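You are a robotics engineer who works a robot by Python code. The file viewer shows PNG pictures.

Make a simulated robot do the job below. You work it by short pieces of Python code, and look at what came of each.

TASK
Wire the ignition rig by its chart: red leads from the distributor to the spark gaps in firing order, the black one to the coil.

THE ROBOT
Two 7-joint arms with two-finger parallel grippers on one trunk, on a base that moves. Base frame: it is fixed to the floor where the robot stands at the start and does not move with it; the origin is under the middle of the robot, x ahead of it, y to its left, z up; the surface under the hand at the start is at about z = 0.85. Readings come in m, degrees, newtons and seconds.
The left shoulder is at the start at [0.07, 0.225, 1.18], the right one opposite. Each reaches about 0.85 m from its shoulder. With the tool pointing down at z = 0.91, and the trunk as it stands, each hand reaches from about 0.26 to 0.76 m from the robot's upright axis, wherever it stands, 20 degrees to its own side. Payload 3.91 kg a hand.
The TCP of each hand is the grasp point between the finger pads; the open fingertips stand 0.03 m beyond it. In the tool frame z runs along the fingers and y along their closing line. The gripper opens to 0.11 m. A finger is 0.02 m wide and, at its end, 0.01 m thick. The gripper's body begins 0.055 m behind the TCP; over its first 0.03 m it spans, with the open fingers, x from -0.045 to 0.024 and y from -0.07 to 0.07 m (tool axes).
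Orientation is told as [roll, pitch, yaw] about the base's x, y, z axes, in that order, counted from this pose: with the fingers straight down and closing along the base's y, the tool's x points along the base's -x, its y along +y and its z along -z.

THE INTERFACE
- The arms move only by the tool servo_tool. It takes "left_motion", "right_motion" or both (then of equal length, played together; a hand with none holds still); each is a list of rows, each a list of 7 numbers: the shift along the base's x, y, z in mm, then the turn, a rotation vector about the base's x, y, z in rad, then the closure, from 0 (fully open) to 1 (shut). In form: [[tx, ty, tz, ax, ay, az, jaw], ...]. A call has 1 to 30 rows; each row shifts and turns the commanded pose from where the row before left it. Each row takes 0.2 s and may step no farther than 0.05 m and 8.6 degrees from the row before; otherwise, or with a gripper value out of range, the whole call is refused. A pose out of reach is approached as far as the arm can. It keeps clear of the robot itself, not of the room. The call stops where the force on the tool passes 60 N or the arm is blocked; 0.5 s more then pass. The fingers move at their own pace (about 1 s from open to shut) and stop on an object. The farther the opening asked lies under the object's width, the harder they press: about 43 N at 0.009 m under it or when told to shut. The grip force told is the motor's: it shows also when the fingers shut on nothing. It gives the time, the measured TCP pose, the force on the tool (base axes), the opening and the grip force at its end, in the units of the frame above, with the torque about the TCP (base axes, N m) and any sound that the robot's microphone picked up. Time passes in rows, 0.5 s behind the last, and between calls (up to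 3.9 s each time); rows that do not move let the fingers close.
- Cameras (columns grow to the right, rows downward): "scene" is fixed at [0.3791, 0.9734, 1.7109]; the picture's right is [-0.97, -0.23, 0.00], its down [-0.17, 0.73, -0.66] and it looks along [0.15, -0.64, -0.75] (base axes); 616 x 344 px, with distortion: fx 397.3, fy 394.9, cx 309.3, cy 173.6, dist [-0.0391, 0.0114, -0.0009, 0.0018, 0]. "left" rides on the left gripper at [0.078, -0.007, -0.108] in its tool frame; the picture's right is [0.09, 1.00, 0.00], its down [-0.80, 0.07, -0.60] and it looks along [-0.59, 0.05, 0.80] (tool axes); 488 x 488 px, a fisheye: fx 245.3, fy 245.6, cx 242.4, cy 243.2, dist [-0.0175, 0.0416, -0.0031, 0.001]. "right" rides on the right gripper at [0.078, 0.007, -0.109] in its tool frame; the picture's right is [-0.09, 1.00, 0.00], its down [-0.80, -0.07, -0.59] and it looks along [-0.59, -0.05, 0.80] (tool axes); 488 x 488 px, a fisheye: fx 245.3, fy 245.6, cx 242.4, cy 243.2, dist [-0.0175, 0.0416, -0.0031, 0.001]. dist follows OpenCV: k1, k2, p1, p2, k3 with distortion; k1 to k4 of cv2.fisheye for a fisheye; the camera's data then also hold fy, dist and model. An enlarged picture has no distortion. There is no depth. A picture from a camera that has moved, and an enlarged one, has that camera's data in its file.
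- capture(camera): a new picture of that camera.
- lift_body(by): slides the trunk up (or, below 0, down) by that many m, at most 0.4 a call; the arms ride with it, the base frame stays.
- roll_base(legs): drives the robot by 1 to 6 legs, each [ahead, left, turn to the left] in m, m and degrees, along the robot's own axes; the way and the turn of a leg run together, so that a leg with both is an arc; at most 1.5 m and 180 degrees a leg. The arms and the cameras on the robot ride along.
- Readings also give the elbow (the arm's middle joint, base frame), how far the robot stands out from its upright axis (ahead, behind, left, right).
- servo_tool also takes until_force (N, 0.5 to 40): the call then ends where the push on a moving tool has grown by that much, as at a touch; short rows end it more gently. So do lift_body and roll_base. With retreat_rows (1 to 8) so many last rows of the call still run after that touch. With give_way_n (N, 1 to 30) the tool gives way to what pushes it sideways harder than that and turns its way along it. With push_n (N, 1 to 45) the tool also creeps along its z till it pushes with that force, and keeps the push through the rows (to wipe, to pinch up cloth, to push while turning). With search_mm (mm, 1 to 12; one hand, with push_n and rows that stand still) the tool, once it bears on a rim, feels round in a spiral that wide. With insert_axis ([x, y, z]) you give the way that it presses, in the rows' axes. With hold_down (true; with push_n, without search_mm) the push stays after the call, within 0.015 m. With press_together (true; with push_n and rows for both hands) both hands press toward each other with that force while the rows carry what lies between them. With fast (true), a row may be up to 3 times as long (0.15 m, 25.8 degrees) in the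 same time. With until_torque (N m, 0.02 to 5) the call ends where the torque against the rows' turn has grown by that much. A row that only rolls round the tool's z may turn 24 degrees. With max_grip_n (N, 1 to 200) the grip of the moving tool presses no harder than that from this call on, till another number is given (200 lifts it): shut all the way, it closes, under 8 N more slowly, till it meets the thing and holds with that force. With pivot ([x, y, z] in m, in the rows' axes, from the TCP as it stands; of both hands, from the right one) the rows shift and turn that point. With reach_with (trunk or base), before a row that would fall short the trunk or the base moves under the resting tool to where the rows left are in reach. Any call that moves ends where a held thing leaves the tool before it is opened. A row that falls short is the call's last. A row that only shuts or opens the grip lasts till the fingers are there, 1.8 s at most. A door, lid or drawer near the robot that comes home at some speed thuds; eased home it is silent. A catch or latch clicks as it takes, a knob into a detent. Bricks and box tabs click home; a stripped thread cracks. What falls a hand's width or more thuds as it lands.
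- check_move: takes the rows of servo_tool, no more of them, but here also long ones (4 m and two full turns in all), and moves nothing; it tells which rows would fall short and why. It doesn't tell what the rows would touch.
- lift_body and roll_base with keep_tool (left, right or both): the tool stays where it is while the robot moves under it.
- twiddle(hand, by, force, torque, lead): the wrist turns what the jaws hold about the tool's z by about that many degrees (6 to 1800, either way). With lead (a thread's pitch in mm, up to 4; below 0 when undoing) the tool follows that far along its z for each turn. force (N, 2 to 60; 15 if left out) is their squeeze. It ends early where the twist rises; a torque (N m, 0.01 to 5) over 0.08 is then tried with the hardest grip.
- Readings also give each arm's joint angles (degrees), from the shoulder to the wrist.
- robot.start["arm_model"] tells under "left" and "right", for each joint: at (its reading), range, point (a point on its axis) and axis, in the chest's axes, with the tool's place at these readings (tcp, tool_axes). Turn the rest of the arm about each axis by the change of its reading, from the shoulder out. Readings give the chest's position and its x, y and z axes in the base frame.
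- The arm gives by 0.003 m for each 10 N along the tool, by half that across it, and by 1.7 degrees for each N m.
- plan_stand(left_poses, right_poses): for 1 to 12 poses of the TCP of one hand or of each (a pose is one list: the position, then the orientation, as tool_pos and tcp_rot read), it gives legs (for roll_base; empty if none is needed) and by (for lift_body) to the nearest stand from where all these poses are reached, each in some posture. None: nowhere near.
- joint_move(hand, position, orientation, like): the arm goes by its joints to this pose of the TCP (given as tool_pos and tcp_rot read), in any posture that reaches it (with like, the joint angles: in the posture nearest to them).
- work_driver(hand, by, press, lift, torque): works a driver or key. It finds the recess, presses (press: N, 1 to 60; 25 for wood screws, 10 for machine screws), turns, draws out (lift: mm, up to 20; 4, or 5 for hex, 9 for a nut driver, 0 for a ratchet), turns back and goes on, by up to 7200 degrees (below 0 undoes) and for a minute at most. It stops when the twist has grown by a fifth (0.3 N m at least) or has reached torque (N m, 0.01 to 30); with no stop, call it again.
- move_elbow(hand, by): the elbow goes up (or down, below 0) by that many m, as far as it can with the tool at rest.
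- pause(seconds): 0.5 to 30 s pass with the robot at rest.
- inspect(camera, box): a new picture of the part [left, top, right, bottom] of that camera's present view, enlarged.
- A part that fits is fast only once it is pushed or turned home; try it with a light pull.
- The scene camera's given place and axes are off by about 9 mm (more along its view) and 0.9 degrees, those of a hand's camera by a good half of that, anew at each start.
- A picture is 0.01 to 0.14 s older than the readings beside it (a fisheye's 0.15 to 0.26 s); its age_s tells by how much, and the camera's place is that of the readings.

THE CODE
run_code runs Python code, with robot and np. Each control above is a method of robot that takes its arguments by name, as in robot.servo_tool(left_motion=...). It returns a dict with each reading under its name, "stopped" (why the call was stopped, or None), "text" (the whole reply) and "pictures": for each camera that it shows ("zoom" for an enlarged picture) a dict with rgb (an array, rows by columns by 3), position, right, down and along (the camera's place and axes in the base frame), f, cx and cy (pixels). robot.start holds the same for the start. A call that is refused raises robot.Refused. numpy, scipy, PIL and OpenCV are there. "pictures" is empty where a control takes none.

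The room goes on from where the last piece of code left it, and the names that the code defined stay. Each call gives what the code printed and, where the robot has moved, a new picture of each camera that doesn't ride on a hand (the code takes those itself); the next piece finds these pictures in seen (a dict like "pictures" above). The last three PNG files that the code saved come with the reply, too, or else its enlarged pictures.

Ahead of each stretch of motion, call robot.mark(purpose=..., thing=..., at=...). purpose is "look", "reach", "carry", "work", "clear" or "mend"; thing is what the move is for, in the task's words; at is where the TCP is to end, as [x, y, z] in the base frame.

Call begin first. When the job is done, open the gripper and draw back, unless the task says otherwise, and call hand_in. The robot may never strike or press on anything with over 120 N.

Request:
begin()

```text
The code runs in /workdir/runs/start0.
clock: 0.0
left_tool_pos: [0.3942, 0.3159, 1.1953]
left_tcp_rot: [0.0, 0.1, 0.0]
left_wrist_force: [0.4, -0.5, 0.0]
left_torque: [0.0, -0.04, -0.03]
left_finger_gap: 0.11
left_grip_force: 0.0
left_joint angles: [-2.4, 144.5, 23.7, 107.4, -83.9, 56.4, 124.2]
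left_elbow: [0.0981, 0.3921, 1.4252]
right_tool_pos: [0.5123, -0.0055, 1.2024]
right_tcp_rot: [-0.1, 0.1, 0.0]
right_wrist_force: [0.3, -0.4, 0.2]
right_torque: [-0.01, -0.02, 0.0]
right_finger_gap: 0.1101
right_grip_force: 0.2
right_joint angles: [144.8, -8.3, -131.1, 62.2, -83.9, 68.9, 142.3]
right_elbow: [0.249, -0.17, 1.413]
trunk travel left (down, up): [-0.675, 0.265]
robot x, y, heading: [-0.0016, -0.0003, 0.2]
stands out: [0.564, 0.265, 0.474, 0.286]
chest position: [0.0032, 0.0008, 1.1802]
chest axes: [[1.0, 0.0, -0.0035], [0.0, 1.0, -0.0015], [0.0035, 0.0015, 1.0]]
at 0 s; pictures: scene
```

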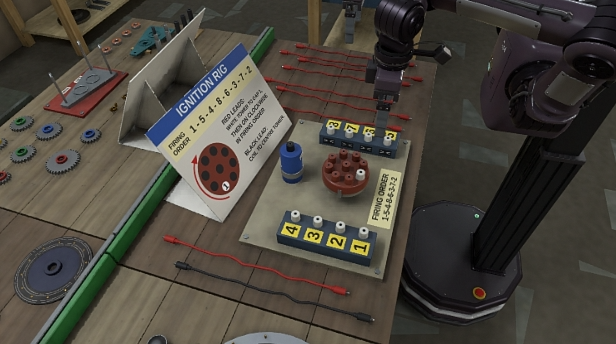

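```python
from PIL import Image
import cv2, json
print(robot.start.keys())
print(robot.start['text'] if 'text' in robot.start else '')
def sv(p,name,scale=1):
    im=Image.fromarray(np.asarray(p['rgb']).astype(np.uint8))
    if scale!=1: im=im.resize((int(im.width*scale),int(im.height*scale)),Image.LANCZOS)
    im.save(name)
L0=robot.capture(camera='left'); R0=robot.capture(camera='right')
print(L0['text'])
for k,v in L0['pictures']['left'].items():
    if k!='rgb': print(k,v)
sv(L0['pictures']['left'],'l.png',2); sv(R0['pictures']['right'],'r.png',2)
z=robot.inspect(camera='scene',box=[130,30,310,230])
sv(z['pictures']['zoom'],'z.png')
for k,v in z['pictures']['zoom'].items():
    print(k,v if k!='rgb' else v.shape)
print(robot.start['arm_model'])
```

```text
dict_keys(['stopped', 'text', 'clock', 'left_tool_pos', 'left_tcp_rot', 'left_wrist_force', 'left_torque', 'left_finger_gap', 'left_grip_force', 'left_joint angles', 'left_elbow', 'right_tool_pos', 'right_tcp_rot', 'right_wrist_force', 'right_torque', 'right_finger_gap', 'right_grip_force', 'right_joint angles', 'right_elbow', 'trunk travel left (down, up)', 'robot x, y, heading', 'stands out', 'chest position', 'chest axes', 'pictures', 'arm_model'])
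clock: 0.0
left_tool_pos: [0.3942, 0.3159, 1.1953]
left_tcp_rot: [0.0, 0.1, 0.0]
left_wrist_force: [0.4, -0.5, 0.0]
left_torque: [0.0, -0.04, -0.03]
left_finger_gap: 0.11
left_grip_force: 0.0
left_joint angles: [-2.4, 144.5, 23.7, 107.4, -83.9, 56.4, 124.2]
left_elbow: [0.0981, 0.3921, 1.4252]
right_tool_pos: [0.5123, -0.0055, 1.2024]
right_tcp_rot: [-0.1, 0.1, 0.0]
right_wrist_force: [0.3, -0.4, 0.2]
right_torque: [-0.01, -0.02, 0.0]
right_finger_gap: 0.1101
right_grip_force: 0.2
right_joint angles: [144.8, -8.3, -131.1, 62.2, -83.9, 68.9, 142.3]
right_elbow: [0.249, -0.17, 1.413]
trunk travel left (down, up): [-0.675, 0.265]
robot x, y, heading: [-0.0016, -0.0003, 0.2]
stands out: [0.564, 0.265, 0.474, 0.286]
chest position: [0.0032, 0.0008, 1.1802]
chest axes: [[1.0, 0.0, -0.0035], [0.0, 1.0, -0.0015], [0.0035, 0.0015, 1.0]]
taken
position [0.3148 0.3091 1.3035]
right [-0.0903  0.9959  0.001 ]
down [0.8006 0.072  0.5948]
along [ 0.5923  0.0545 -0.8039]
f 245.3
cx 242.4
cy 243.2
fy 245.6
dist [-0.0175  0.0416 -0.0031  0.001 ]
model fisheye
age_s 0.193
position [0.3791 0.9734 1.7109]
right [-0.9736 -0.2283  0.    ]
down [-0.1711  0.7296 -0.6622]
along [ 0.1512 -0.6447 -0.7493]
f 675.8
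cx 462.1
cy 248.7
age_s 0.075
rgb (346, 616, 3)
{'left': {'at': [-2.37, 144.49, 23.66, 107.38, -83.9, 56.44, 124.21], 'range': [[-66.0, 170.0], [-23.0, 147.0], [-147.0, 147.0], [2.0, 144.0], [-84.0, 84.0], [-115.0, 115.0], [-172.0, 172.0]], 'point': [[0.0659, 0.1532, 0.0007], [0.0659, 0.2232, 0.0008], [0.0686, 0.2753, 0.0741], [0.0936, 0.3905, 0.249], [0.3484, 0.2613, 0.2502], [0.3838, 0.3131, 0.2091], [0.3841, 0.3133, 0.1541]], 'axis': [[0.0, -1.0, -0.0015], [0.9993, 0.0001, -0.0379], [-0.0308, -0.5795, -0.8144], [0.3809, 0.7465, -0.5456], [-0.3055, -0.4554, -0.8362], [-0.8273, 0.5618, -0.0038], [-0.0061, -0.0023, 1.0]], 'slides': [False, False, False, False, False, False, False], 'tcp': [0.3849, 0.3136, 0.0191], 'tool_axes': [[-1.0, -0.0004, -0.0061], [-0.0004, 1.0, 0.0023], [0.0061, 0.0023, -1.0]]}, 'right': {'at': [144.78, -8.27, -131.14, 62.16, -83.89, 68.86, 142.31], 'range': [[-66.0, 170.0], [-23.0, 147.0], [-147.0, 147.0], [2.0, 144.0], [-84.0, 84.0], [-115.0, 115.0], [-172.0, 172.0]], 'point': [[0.0659, -0.1568, 0.0002], [0.0659, -0.2268, 0.0001], [0.117, -0.214, 0.073], [0.2458, -0.1691, 0.234], [0.447, 0.0334, 0.2433], [0.5026, -0.0093, 0.2165], [0.5029, -0.0092, 0.1615]], 'axis': [[0.0, -1.0, -0.0015], [0.8189, 0.0009, -0.5739], [0.5679, 0.1426, 0.8106], [-0.6711, 0.6505, 0.3557], [0.2797, -0.2222, 0.934], [0.6112, 0.7914, 0.0053], [0.0062, 0.0019, -1.0]], 'slides': [False, False, False, False, False, False, False], 'tcp': [0.5037, -0.0089, 0.0265], 'tool_axes': [[-1.0, -0.0003, -0.0062], [-0.0003, 1.0, 0.0019], [0.0062, 0.0019, -1.0]]}}
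at 0 s; pictures: l.png, r.png, z.png
```

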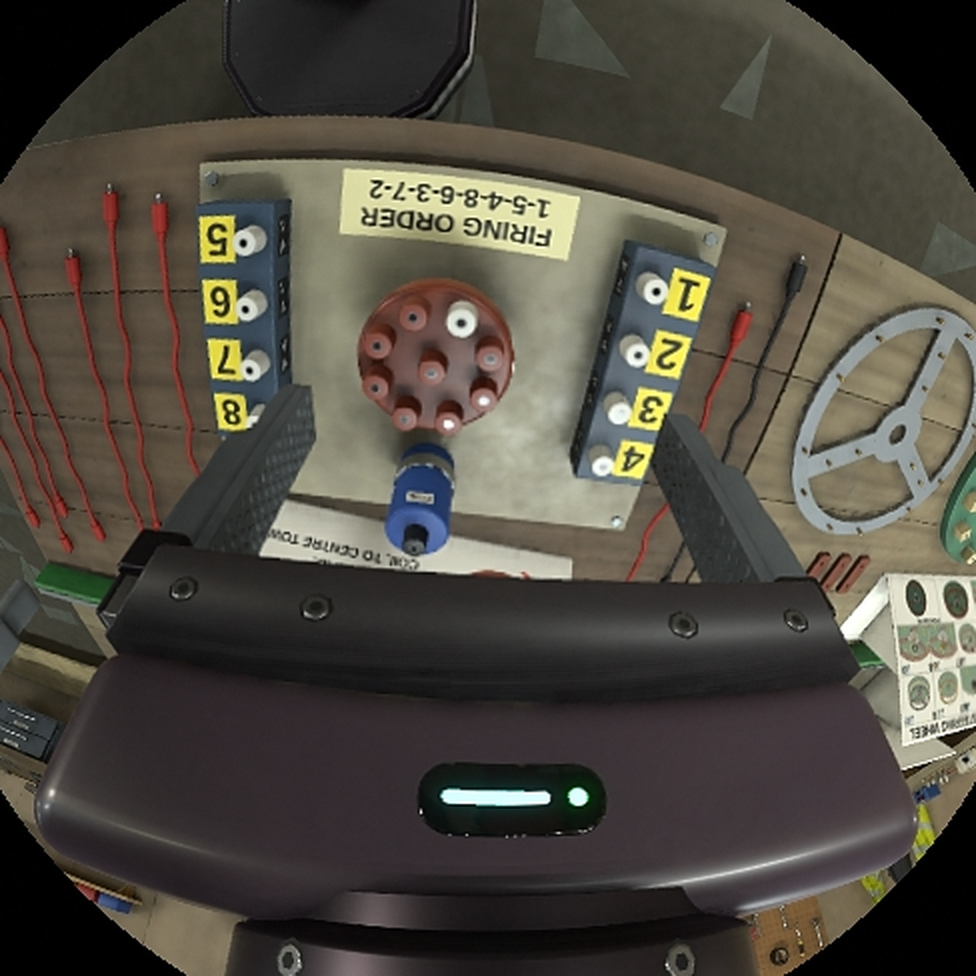

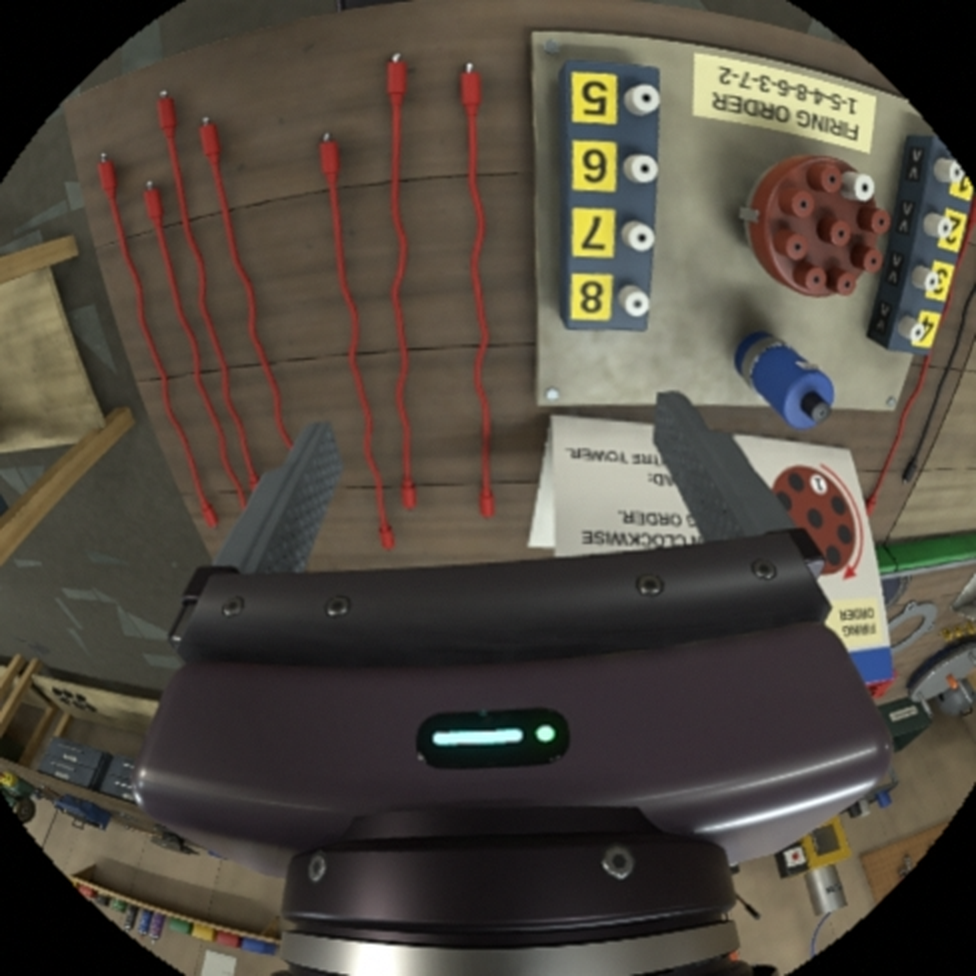

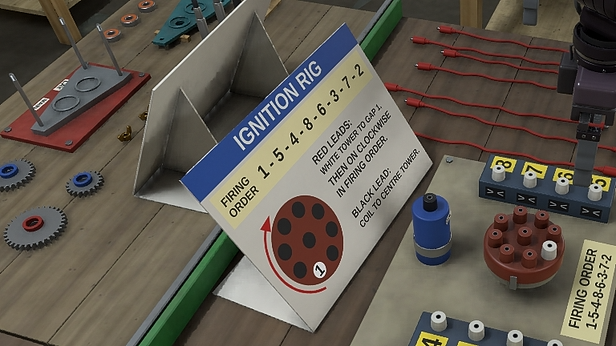

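```python
def zoom(cam,box,name=None):
    z=robot.inspect(camera=cam,box=[int(round(b)) for b in box])['pictures']['zoom']
    if name: sv(z,name,1.5)
    return z
zs1=zoom('scene',[160,90,300,215],'z1.png')
zs2=zoom('scene',[300,130,410,215],'z2.png')
zs3=zoom('scene',[310,270,400,335],'z3.png')
```

```text
at 0 s; pictures: z1.png, z2.png, z3.png
```

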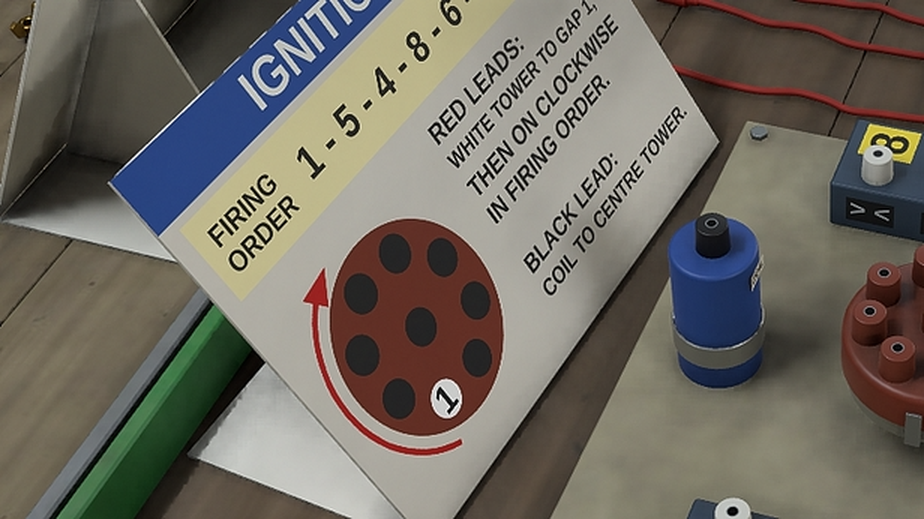

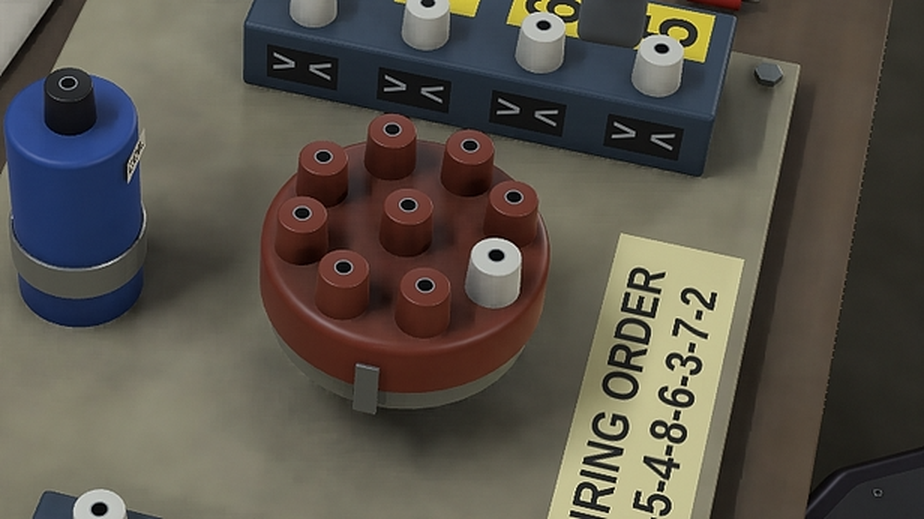

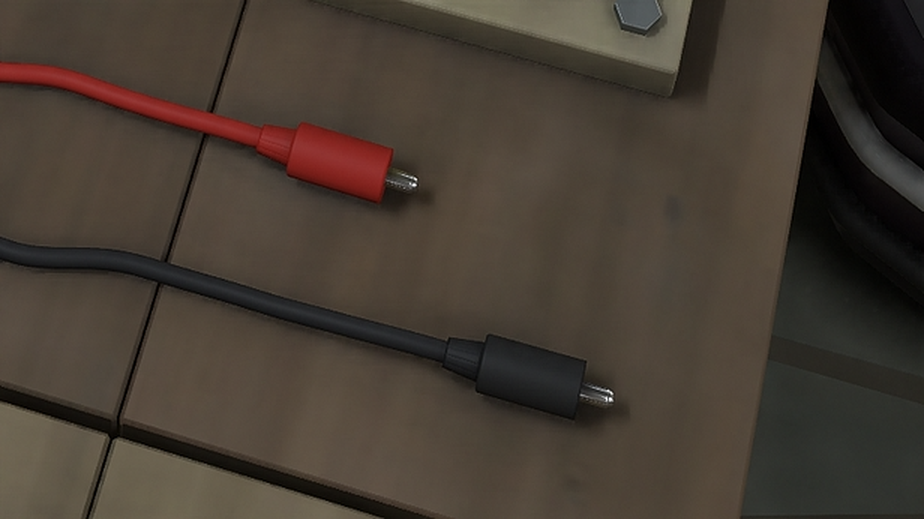

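```python
zl1=zoom('left',[165,125,275,235],'z1.png')
zr1=zoom('right',[175,10,265,80],'z2.png')
zr2=zoom('right',[175,220,265,290],'z3.png')
for k,v in zl1.items():
    print(k,v if k!='rgb' else v.shape)
```

```text
position [0.3148 0.3091 1.3035]
right [-0.0903  0.9959  0.001 ]
down [0.8006 0.072  0.5948]
along [ 0.5923  0.0545 -0.8039]
f 956.7
cx 344.7
cy 519.7
age_s 0.193
rgb (488, 488, 3)
at 0 s; pictures: z1.png, z2.png, z3.png
```

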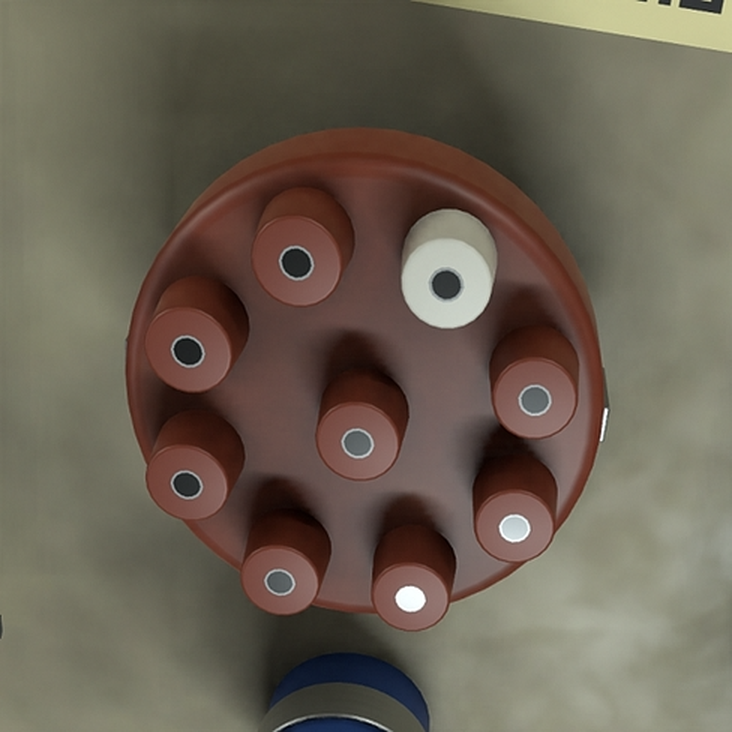

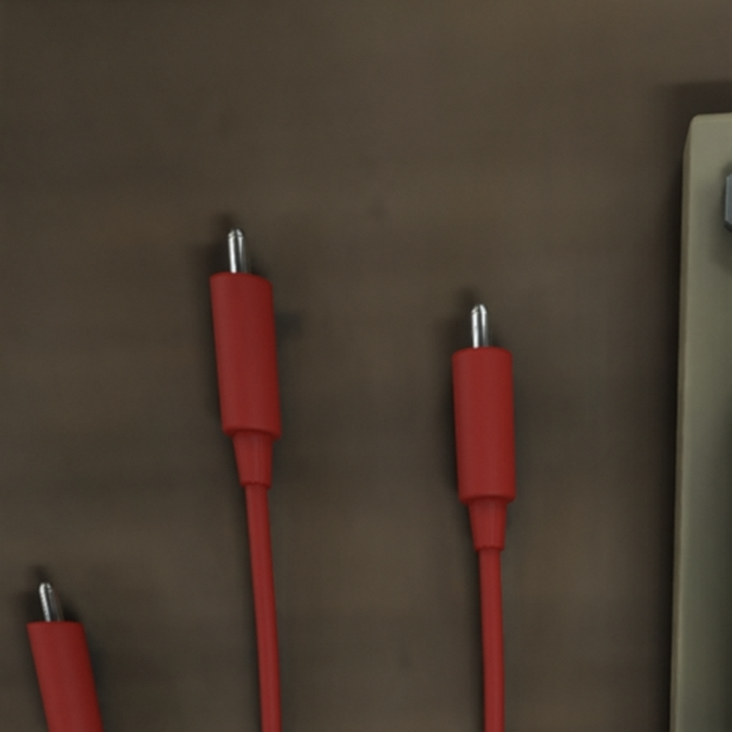

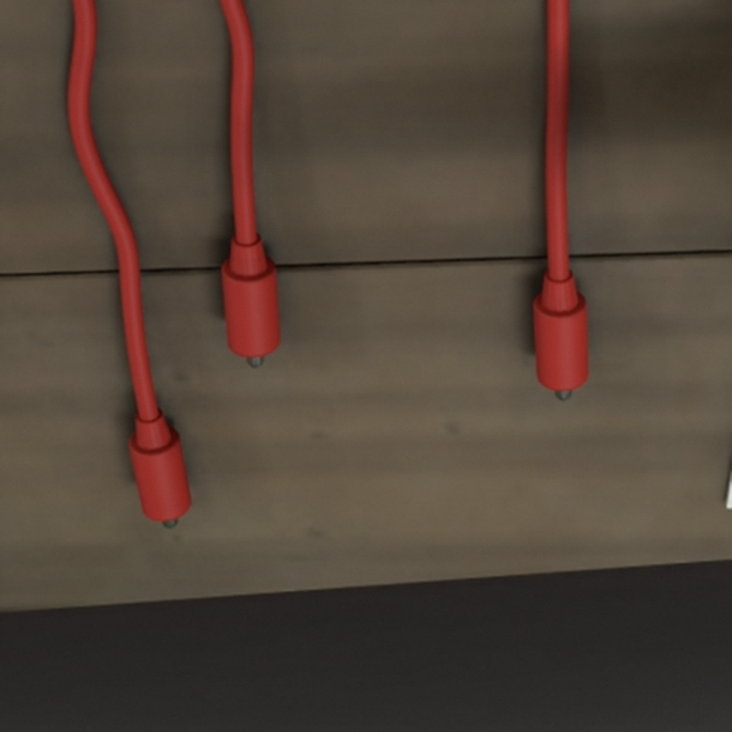

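```python
from scipy.spatial.transform import Rotation as Rot
from scipy.optimize import least_squares
def camR(p): return np.array([p['right'],p['down'],p['along']],float)  # rows
def proj(p,X):
    X=np.atleast_2d(X); c=(X-np.array(p['position']))@camR(p).T
    fy=p.get('fy',p['f'])
    if p.get('model')=='fisheye':
        r=np.hypot(c[:,0],c[:,1]); th=np.arctan2(r,c[:,2]); k=p['dist']
        td=th*(1+k[0]*th**2+k[1]*th**4+k[2]*th**6+k[3]*th**8)
        u=np.c_[td*c[:,0]/r*p['f']+p['cx'],td*c[:,1]/r*fy+p['cy']]
    else:
        x=c[:,0]/c[:,2]; y=c[:,1]/c[:,2]
        if p.get('dist') is not None:
            k1,k2,p1,p2,k3=p['dist']; r2=x*x+y*y; d=1+k1*r2+k2*r2**2+k3*r2**3
            x,y=x*d+2*p1*x*y+p2*(r2+2*x*x), y*d+p1*(r2+2*y*y)+2*p2*x*y
        u=np.c_[x*p['f']+p['cx'],y*fy+p['cy']]
    return u
def ray(p,uv):
    u,v=uv; fy=p.get('fy',p['f'])
    x=(u-p['cx'])/p['f']; y=(v-p['cy'])/fy
    if p.get('model')=='fisheye':
        td=np.hypot(x,y); th=td; k=p['dist']
        for _ in range(30): th=td/(1+k[0]*th**2+k[1]*th**4+k[2]*th**6+k[3]*th**8)
        d=np.array([np.sin(th)*x/td,np.sin(th)*y/td,np.cos(th)])
    else:
        if p.get('dist') is not None:
            x,y=cv2.undistortPoints(np.array([[[x,y]]],float),np.eye(3),np.array(p['dist'],float))[0,0]
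        d=np.array([x,y,1.]); d/=np.linalg.norm(d)
    return d@camR(p)
def onz(p,uv,z):
    d=ray(p,uv); o=np.array(p['position']); return o+d*(z-o[2])/d[2]
def tri(obs):
    A=np.zeros((3,3)); b=np.zeros(3)
    for p,uv in obs:
        d=ray(p,uv); M=np.eye(3)-np.outer(d,d); A+=M; b+=M@np.array(p['position'])
    return np.linalg.solve(A,b)
zl2=zoom('left',[275,125,375,245],'z1.png')
zl3=zoom('left',[85,105,185,225],'z2.png')
zr3=zoom('right',[365,65,455,155],'z3.png')
print(tri([(zl1,(446/1.5,284/1.5)),(zs2,(495/1.5,256/1.5))]))
print(robot.start['pictures']['scene'].keys())
```

```text
[0.41116447 0.30484093 0.97818035]
dict_keys(['position', 'right', 'down', 'along', 'f', 'cx', 'cy', 'fy', 'dist', 'model', 'age_s', 'rgb'])
at 0 s; pictures: z1.png, z2.png, z3.png
```

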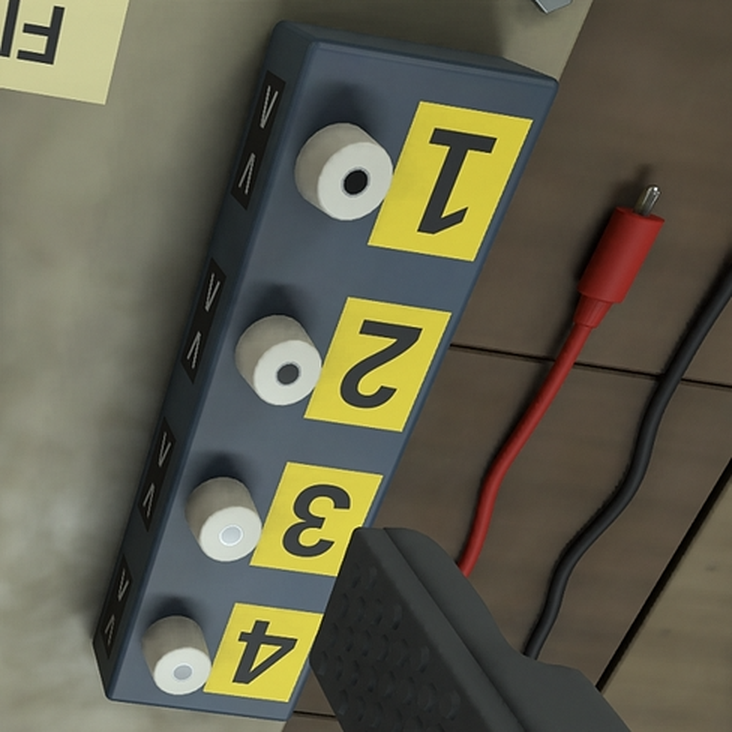

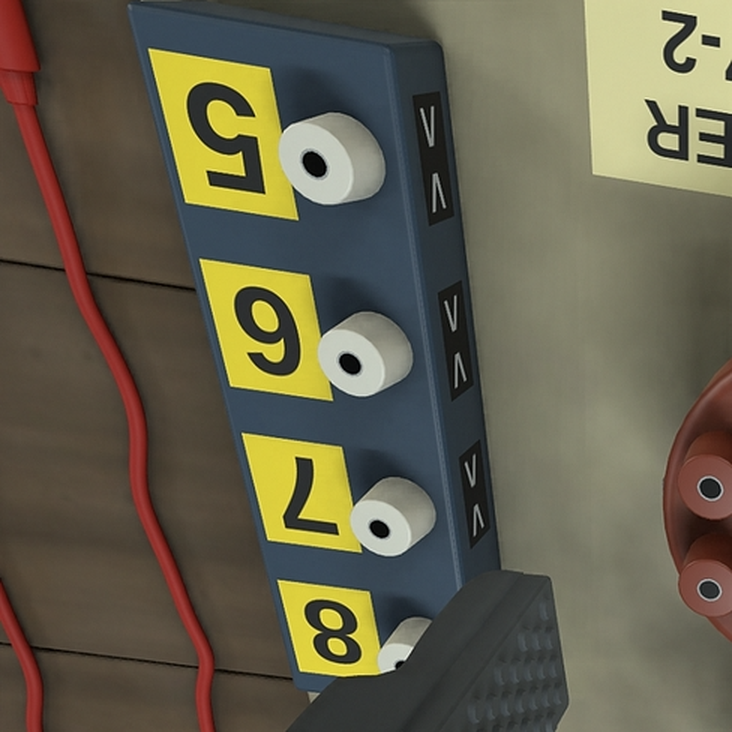

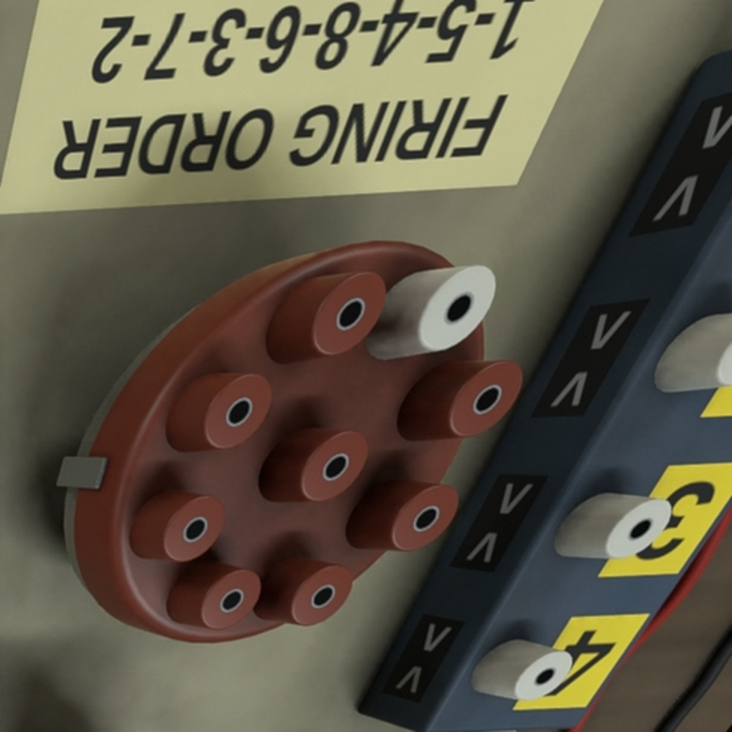

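```python
zr4=zoom('right',[260,35,380,165],'z1.png')
zr5=zoom('right',[390,70,488,220],'z2.png')
zs4=zoom('scene',[265,200,385,270],'z3.png')
```

```text
at 0 s; pictures: z1.png, z2.png, z3.png
```

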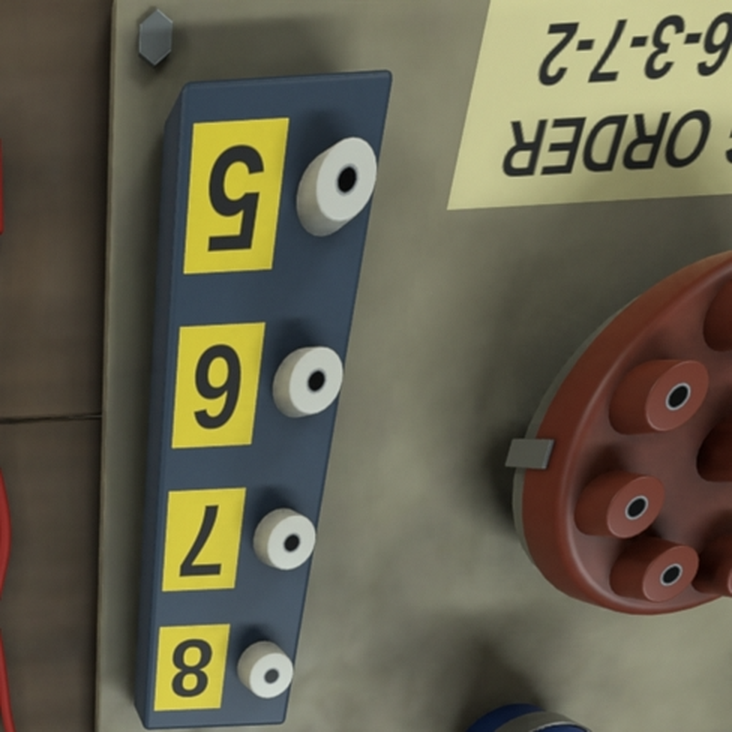

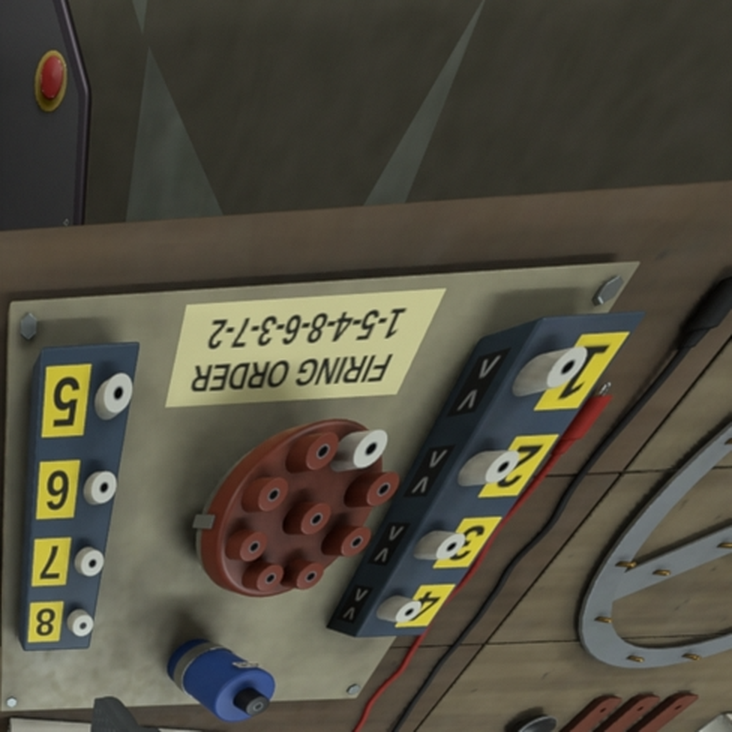

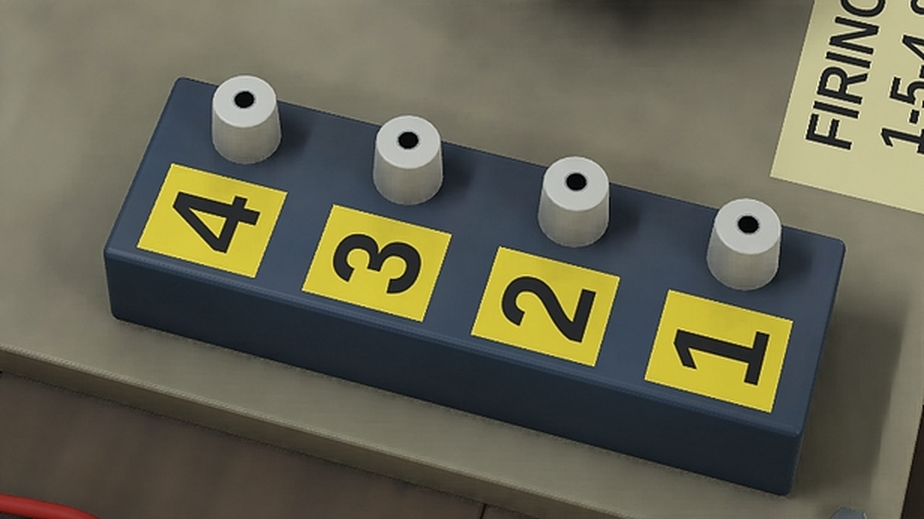

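```python
zl4=zoom('left',[170,210,250,290],'z1.png')
zs5=zoom('scene',[305,110,410,165],'z2.png')
zs6=zoom('scene',[255,35,430,135],'z3.png')
```

```text
at 0 s; pictures: z1.png, z2.png, z3.png
```

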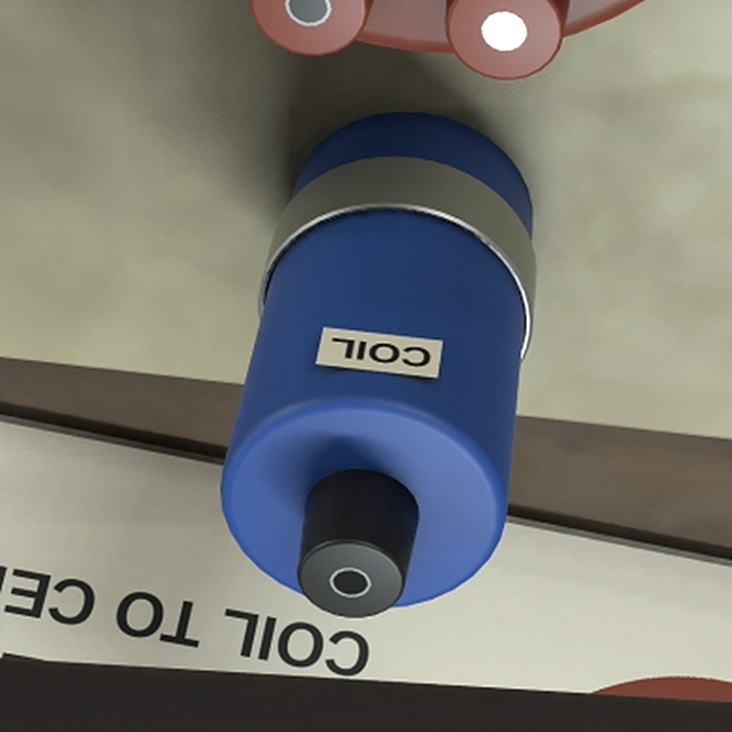

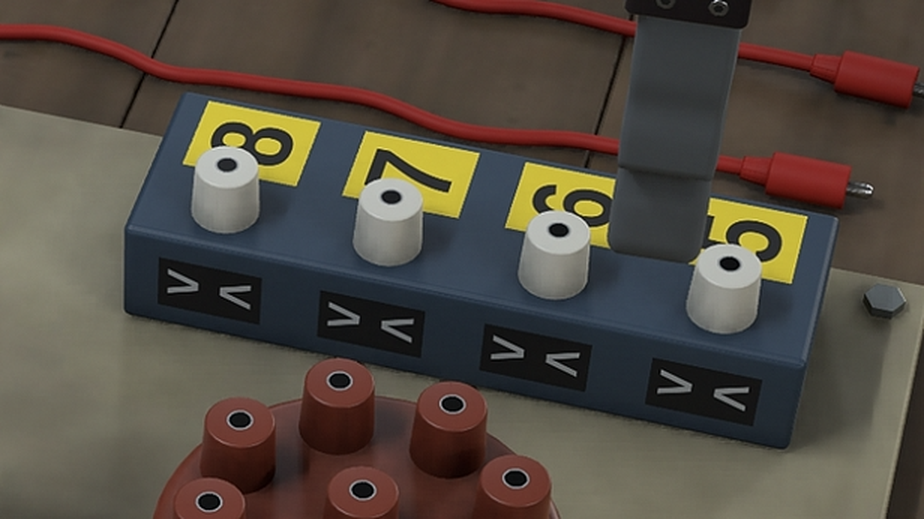

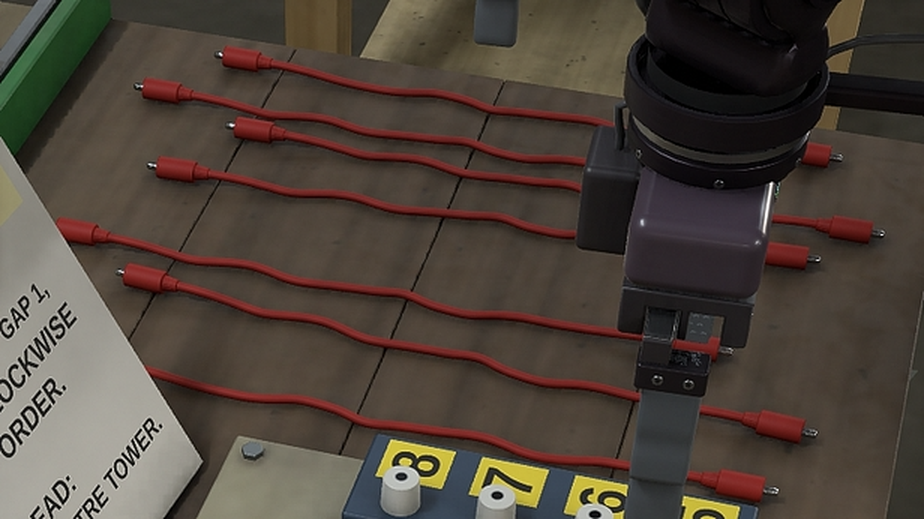

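```python
def us(uv,s=1.5): return ((uv[0]+.5)/s-.5,(uv[1]+.5)/s-.5)
OBS=[]  # (cam name, pic, point name, uv, toolR)
def toolR(rot):
    return Rot.from_euler('xyz',rot,degrees=True).as_matrix()@np.diag([-1.,1,-1])
RL0=toolR(robot.start['left_tcp_rot']); RR0=toolR(robot.start['right_tcp_rot'])
def add(cam,p,d,s=1.5):
    for k,uv in d.items(): OBS.append((cam,p,k,us(uv,s)))
add('left',zl1,dict(T1=(446,284),T5=(535,400),T4=(514,527),T8=(410,598),T6=(280,582),T3=(186,484),T7=(187,351),T2=(296,263),TC=(357,443)))
add('scene',zs2,dict(T1=(495,256),T5=(425,286),T4=(343,268),T8=(302,213),T6=(323,157),T3=(392,130),T7=(470,146),T2=(513,197),TC=(408,205),CO=(68,83)))
add('right',zr3,dict(T1=(458,307),T5=(486,399),T4=(426,517),T8=(323,596),T6=(232,600),T3=(195,528),T7=(238,411),T2=(350,313),TC=(335,466),G3=(641,528),G4=(545,677)))
add('left',zl2,dict(G1=(355,181),G2=(287,374),G3=(230,535),G4=(183,672)))
add('left',zl3,dict(G5=(314,163),G6=(350,363),G7=(379,528)))
add('right',zr4,dict(G5=(346,179),G6=(316,381),G7=(292,542),G8=(271,676)))
add('right',zr5,dict(G1=(566,367),G2=(503,466),CO=(256,705)))
add('scene',zs4,dict(G4=(244,99),G3=(408,140),G2=(576,181),G1=(748,224)))
add('left',zl4,dict(CO=(351,583)))
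add('scene',zs5,dict(G8=(226,165),G7=(390,197),G6=(558,230),G5=(729,264)))
CAL={c:np.zeros(6) for c in ['scene','left','right']}  # in the camera's own axes: shift, rotvec
def cor(cam,p,cal=None):
    c=(cal or CAL)[cam]; R=camR(p); q=dict(p)
    q['position']=np.array(p['position'])+c[:3]@R
    R2=Rot.from_rotvec(c[3:]).as_matrix().T@R
    q['right'],q['down'],q['along']=R2
    return q
def ba(extra=None,verbose=True):
    global CAL,PT
    names=sorted({o[2] for o in OBS})
    X0=np.array([tri([(cor(o[0],o[1]),o[3]) for o in OBS if o[2]==n]) for n in names])
    cams=['scene','left','right']
    def unpack(x):
        return {c:x[6*i:6*i+6] for i,c in enumerate(cams)}, dict(zip(names,x[18:].reshape(-1,3)))
    def f(x):
        cal,P=unpack(x); r=[]
        cache={}
        for c,p,n,uv in OBS:
            if id(p) not in cache: cache[id(p)]=cor(c,p,cal)
            e=(proj(cache[id(p)],P[n])[0]-uv)/p['f']
            r+=list(e/0.0006)
        r+=list(cal['scene'][:3]/np.array([.005,.005,.008]))+list(cal['scene'][3:]/np.radians(.55))
        for c in ['left','right']: r+=list(cal[c][:3]/.003)+list(cal[c][3:]/np.radians(.32))
        for grp in ([n for n in names if n[0]=='T' and n!='TC'],[n for n in names if n[0]=='G']):
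            z=np.array([P[n][2] for n in grp]); r+=list((z-z.mean())/0.0002)
        if extra: r+=list(extra(cal,P))
        return np.array(r)
    s=least_squares(f,np.r_[np.concatenate([CAL[c] for c in cams]),X0.ravel()],x_scale=0.001)
    CAL,PT=unpack(s.x)
    if verbose:
        print('cost',s.cost,'n',len(s.fun),'max',np.abs(s.fun).max())
        for c in cams: print(c,np.round(CAL[c][:3]*1000,1),np.round(np.degrees(CAL[c][3:]),2))
        for n in names: print(n,np.round(PT[n],4))
    return s
s=ba()
for n in ['T1','T5','T4','T8','T6','T3','T7','T2']:
    d=PT[n]-PT['TC']; print(n,np.hypot(*d[:2]),np.degrees(np.arctan2(d[1],d[0])))
```

```text
cost 36.91581264539911 n 140 max 3.187919389741282
scene [-0.5 -0.9 -0.6] [-0.26 -1.   -0.54]
left [ 0.4 -1.4  6.9] [ 0.22  0.   -0.2 ]
right [-0.9  1.1 -6.7] [ 0.5  -0.27  0.16]
CO [0.6132 0.2755 0.9915]
G1 [0.3873 0.4502 0.9281]
G2 [0.443  0.4475 0.9284]
G3 [0.499  0.4448 0.9285]
G4 [0.5554 0.4422 0.9283]
G5 [0.3704 0.125  0.9283]
G6 [0.4266 0.1222 0.9283]
G7 [0.4824 0.1194 0.9283]
G8 [0.5388 0.1163 0.9283]
T1 [0.4222 0.3028 0.9637]
T2 [0.4205 0.2685 0.9638]
T3 [0.4778 0.2412 0.9636]
T4 [0.482  0.3241 0.9636]
T5 [0.4479 0.3259 0.9636]
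T6 [0.5036 0.2644 0.9636]
T7 [0.4435 0.2428 0.9636]
T8 [0.5053 0.2986 0.9636]
TC [0.4629 0.2835 0.9637]
T1 0.04505793885634577 154.58727851620904
T5 0.04497650105820179 109.40194680210088
T4 0.04488388027022077 64.79758477169435
T8 0.045066035750022146 19.669928088149284
T6 0.044966400384445736 -25.031373167759114
T3 0.04485889411436904 -70.56027648210546
T7 0.04502351746381876 -115.42220875490636
T2 0.04493837588426061 -160.5575917041273
at 0 s; pictures: none, as the robot has not moved
```

```python
# plug sizes
A=tri([(cor('right',zr1),us((479,305))),(cor('scene',zs5),us((873,190)))]); print('tip near lead A',A)
B=tri([(cor('right',zr1),us((235,230))),(cor('scene',zs6),us((817,433)))]); print('tip near lead B',B)
print(tri([(cor('left',zl2),us((655,186))),(cor('scene',zs3),us((418,184)))]))
for z in [A[2]]:
    c=cor('right',zr1)
    pts={k:onz(c,us(v),z) for k,v in dict(tip=(479,305),fl=(452,352),fr=(512,352),bl=(459,499),br=(516,499),s1=(475,548),s2=(504,548),c1=(481,600),c2=(501,600),p1=(472,330),p2=(488,330)).items()}
    for k,v in pts.items(): print(k,np.round(v,4))
zs7=zoom('scene',[150,220,220,280],'z1.png')
zs8=zoom('scene',[355,100,425,140],'z2.png')
zr6=zoom('right',[30,25,190,145],'z3.png')
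```

```text
tip near lead A [ 0.32431733 -0.00315099  0.85762876]
tip near lead B [ 0.30595944 -0.06354878  0.85822182]
[0.3924526  0.57848365 0.85701193]
tip [ 0.3248 -0.0032  0.8576]
fl [ 0.3325 -0.0113  0.8576]
fr [0.3339 0.0045 0.8576]
bl [ 0.3606 -0.013   0.8576]
br [0.3621 0.0028 0.8576]
s1 [ 0.371  -0.0098  0.8576]
s2 [ 0.3718 -0.0016  0.8576]
c1 [ 0.3822 -0.0094  0.8576]
c2 [ 0.3827 -0.0036  0.8576]
p1 [ 0.329  -0.0056  0.8576]
p2 [ 0.3294 -0.0014  0.8576]
at 0 s; pictures: z1.png, z2.png, z3.png
```

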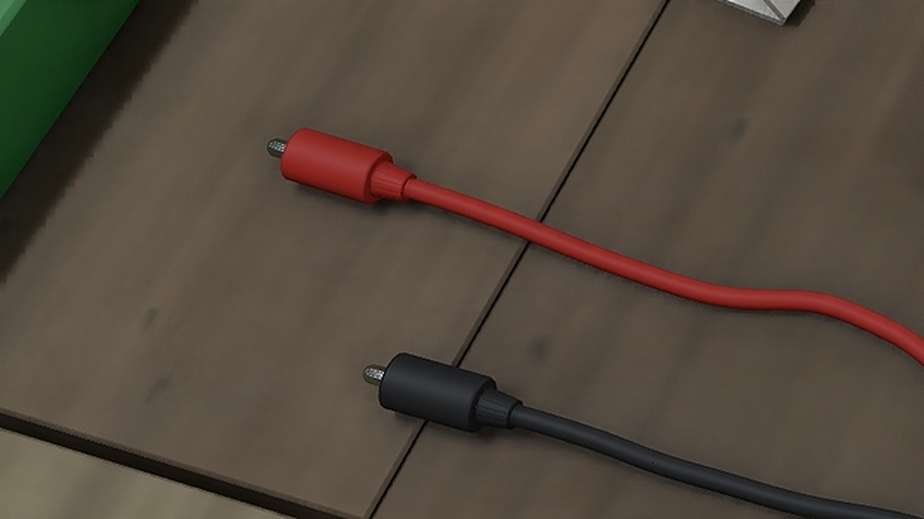

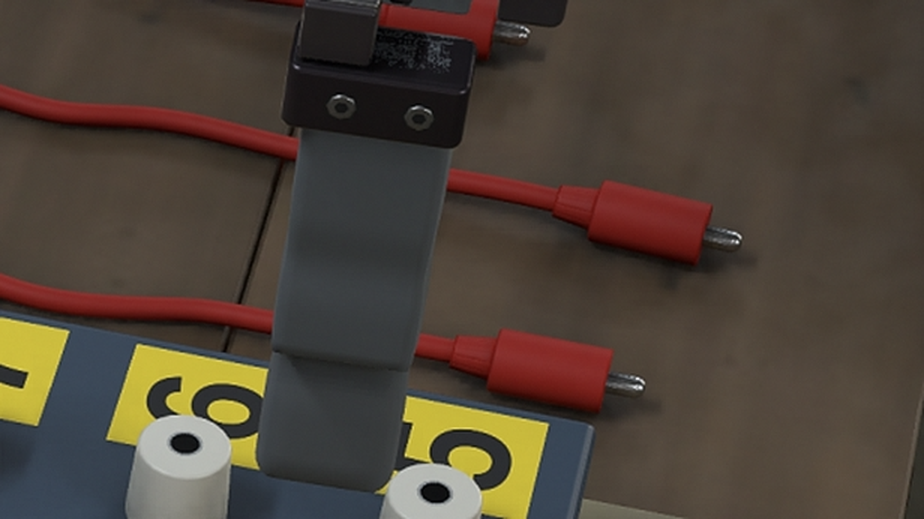

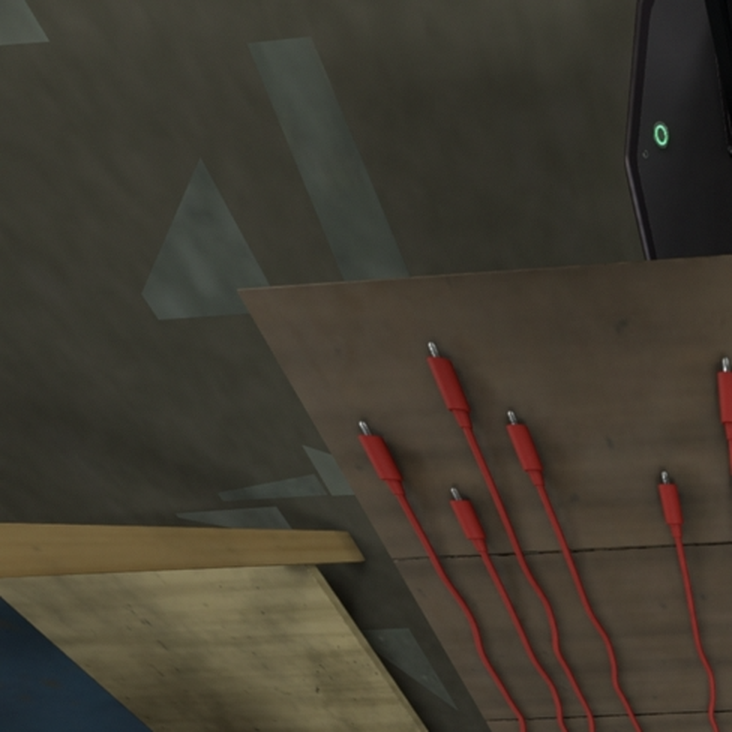

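```python
from PIL import ImageDraw
def topview(cam,p,z,xr,yr,res=0.001,name=None,grid=0.05):
    q=cor(cam,p)
    xs=np.arange(xr[1],xr[0],-res); ys=np.arange(yr[1],yr[0],-res)
    XX,YY=np.meshgrid(xs,ys,indexing='ij')
    uv=proj(q,np.c_[XX.ravel(),YY.ravel(),np.full(XX.size,z)]).reshape(len(xs),len(ys),2).astype(np.float32)
    im=cv2.remap(np.asarray(p['rgb']).astype(np.uint8),uv[...,0],uv[...,1],cv2.INTER_CUBIC)
    im=Image.fromarray(im); d=ImageDraw.Draw(im)
    if grid:
        for x in np.arange(np.ceil(xr[0]/grid)*grid,xr[1],grid):
            r=(xr[1]-x)/res; d.line([(0,r),(8,r)],fill=(255,255,0)); d.text((10,r-5),'%.2f'%x,fill=(255,255,0))
            for y in np.arange(np.ceil(yr[0]/grid)*grid,yr[1],grid):
                c=(yr[1]-y)/res; d.ellipse([c-1,r-1,c+1,r+1],fill=(0,255,255))
        for y in np.arange(np.ceil(yr[0]/grid)*grid,yr[1],grid):
            c=(yr[1]-y)/res; d.text((c-12,2),'%.2f'%y,fill=(255,255,0))
    if name: im.save(name)
    return im
S0=robot.capture(camera='scene')['pictures']['scene']
topview('scene',S0,0.858,(0.2,1.0),(-0.5,0.8),0.001,'z1.png')
topview('right',R0['pictures']['right'],0.858,(0.2,1.0),(-0.5,0.8),0.001,'z2.png')
```

```text
at 0 s; pictures: z1.png, z2.png
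```

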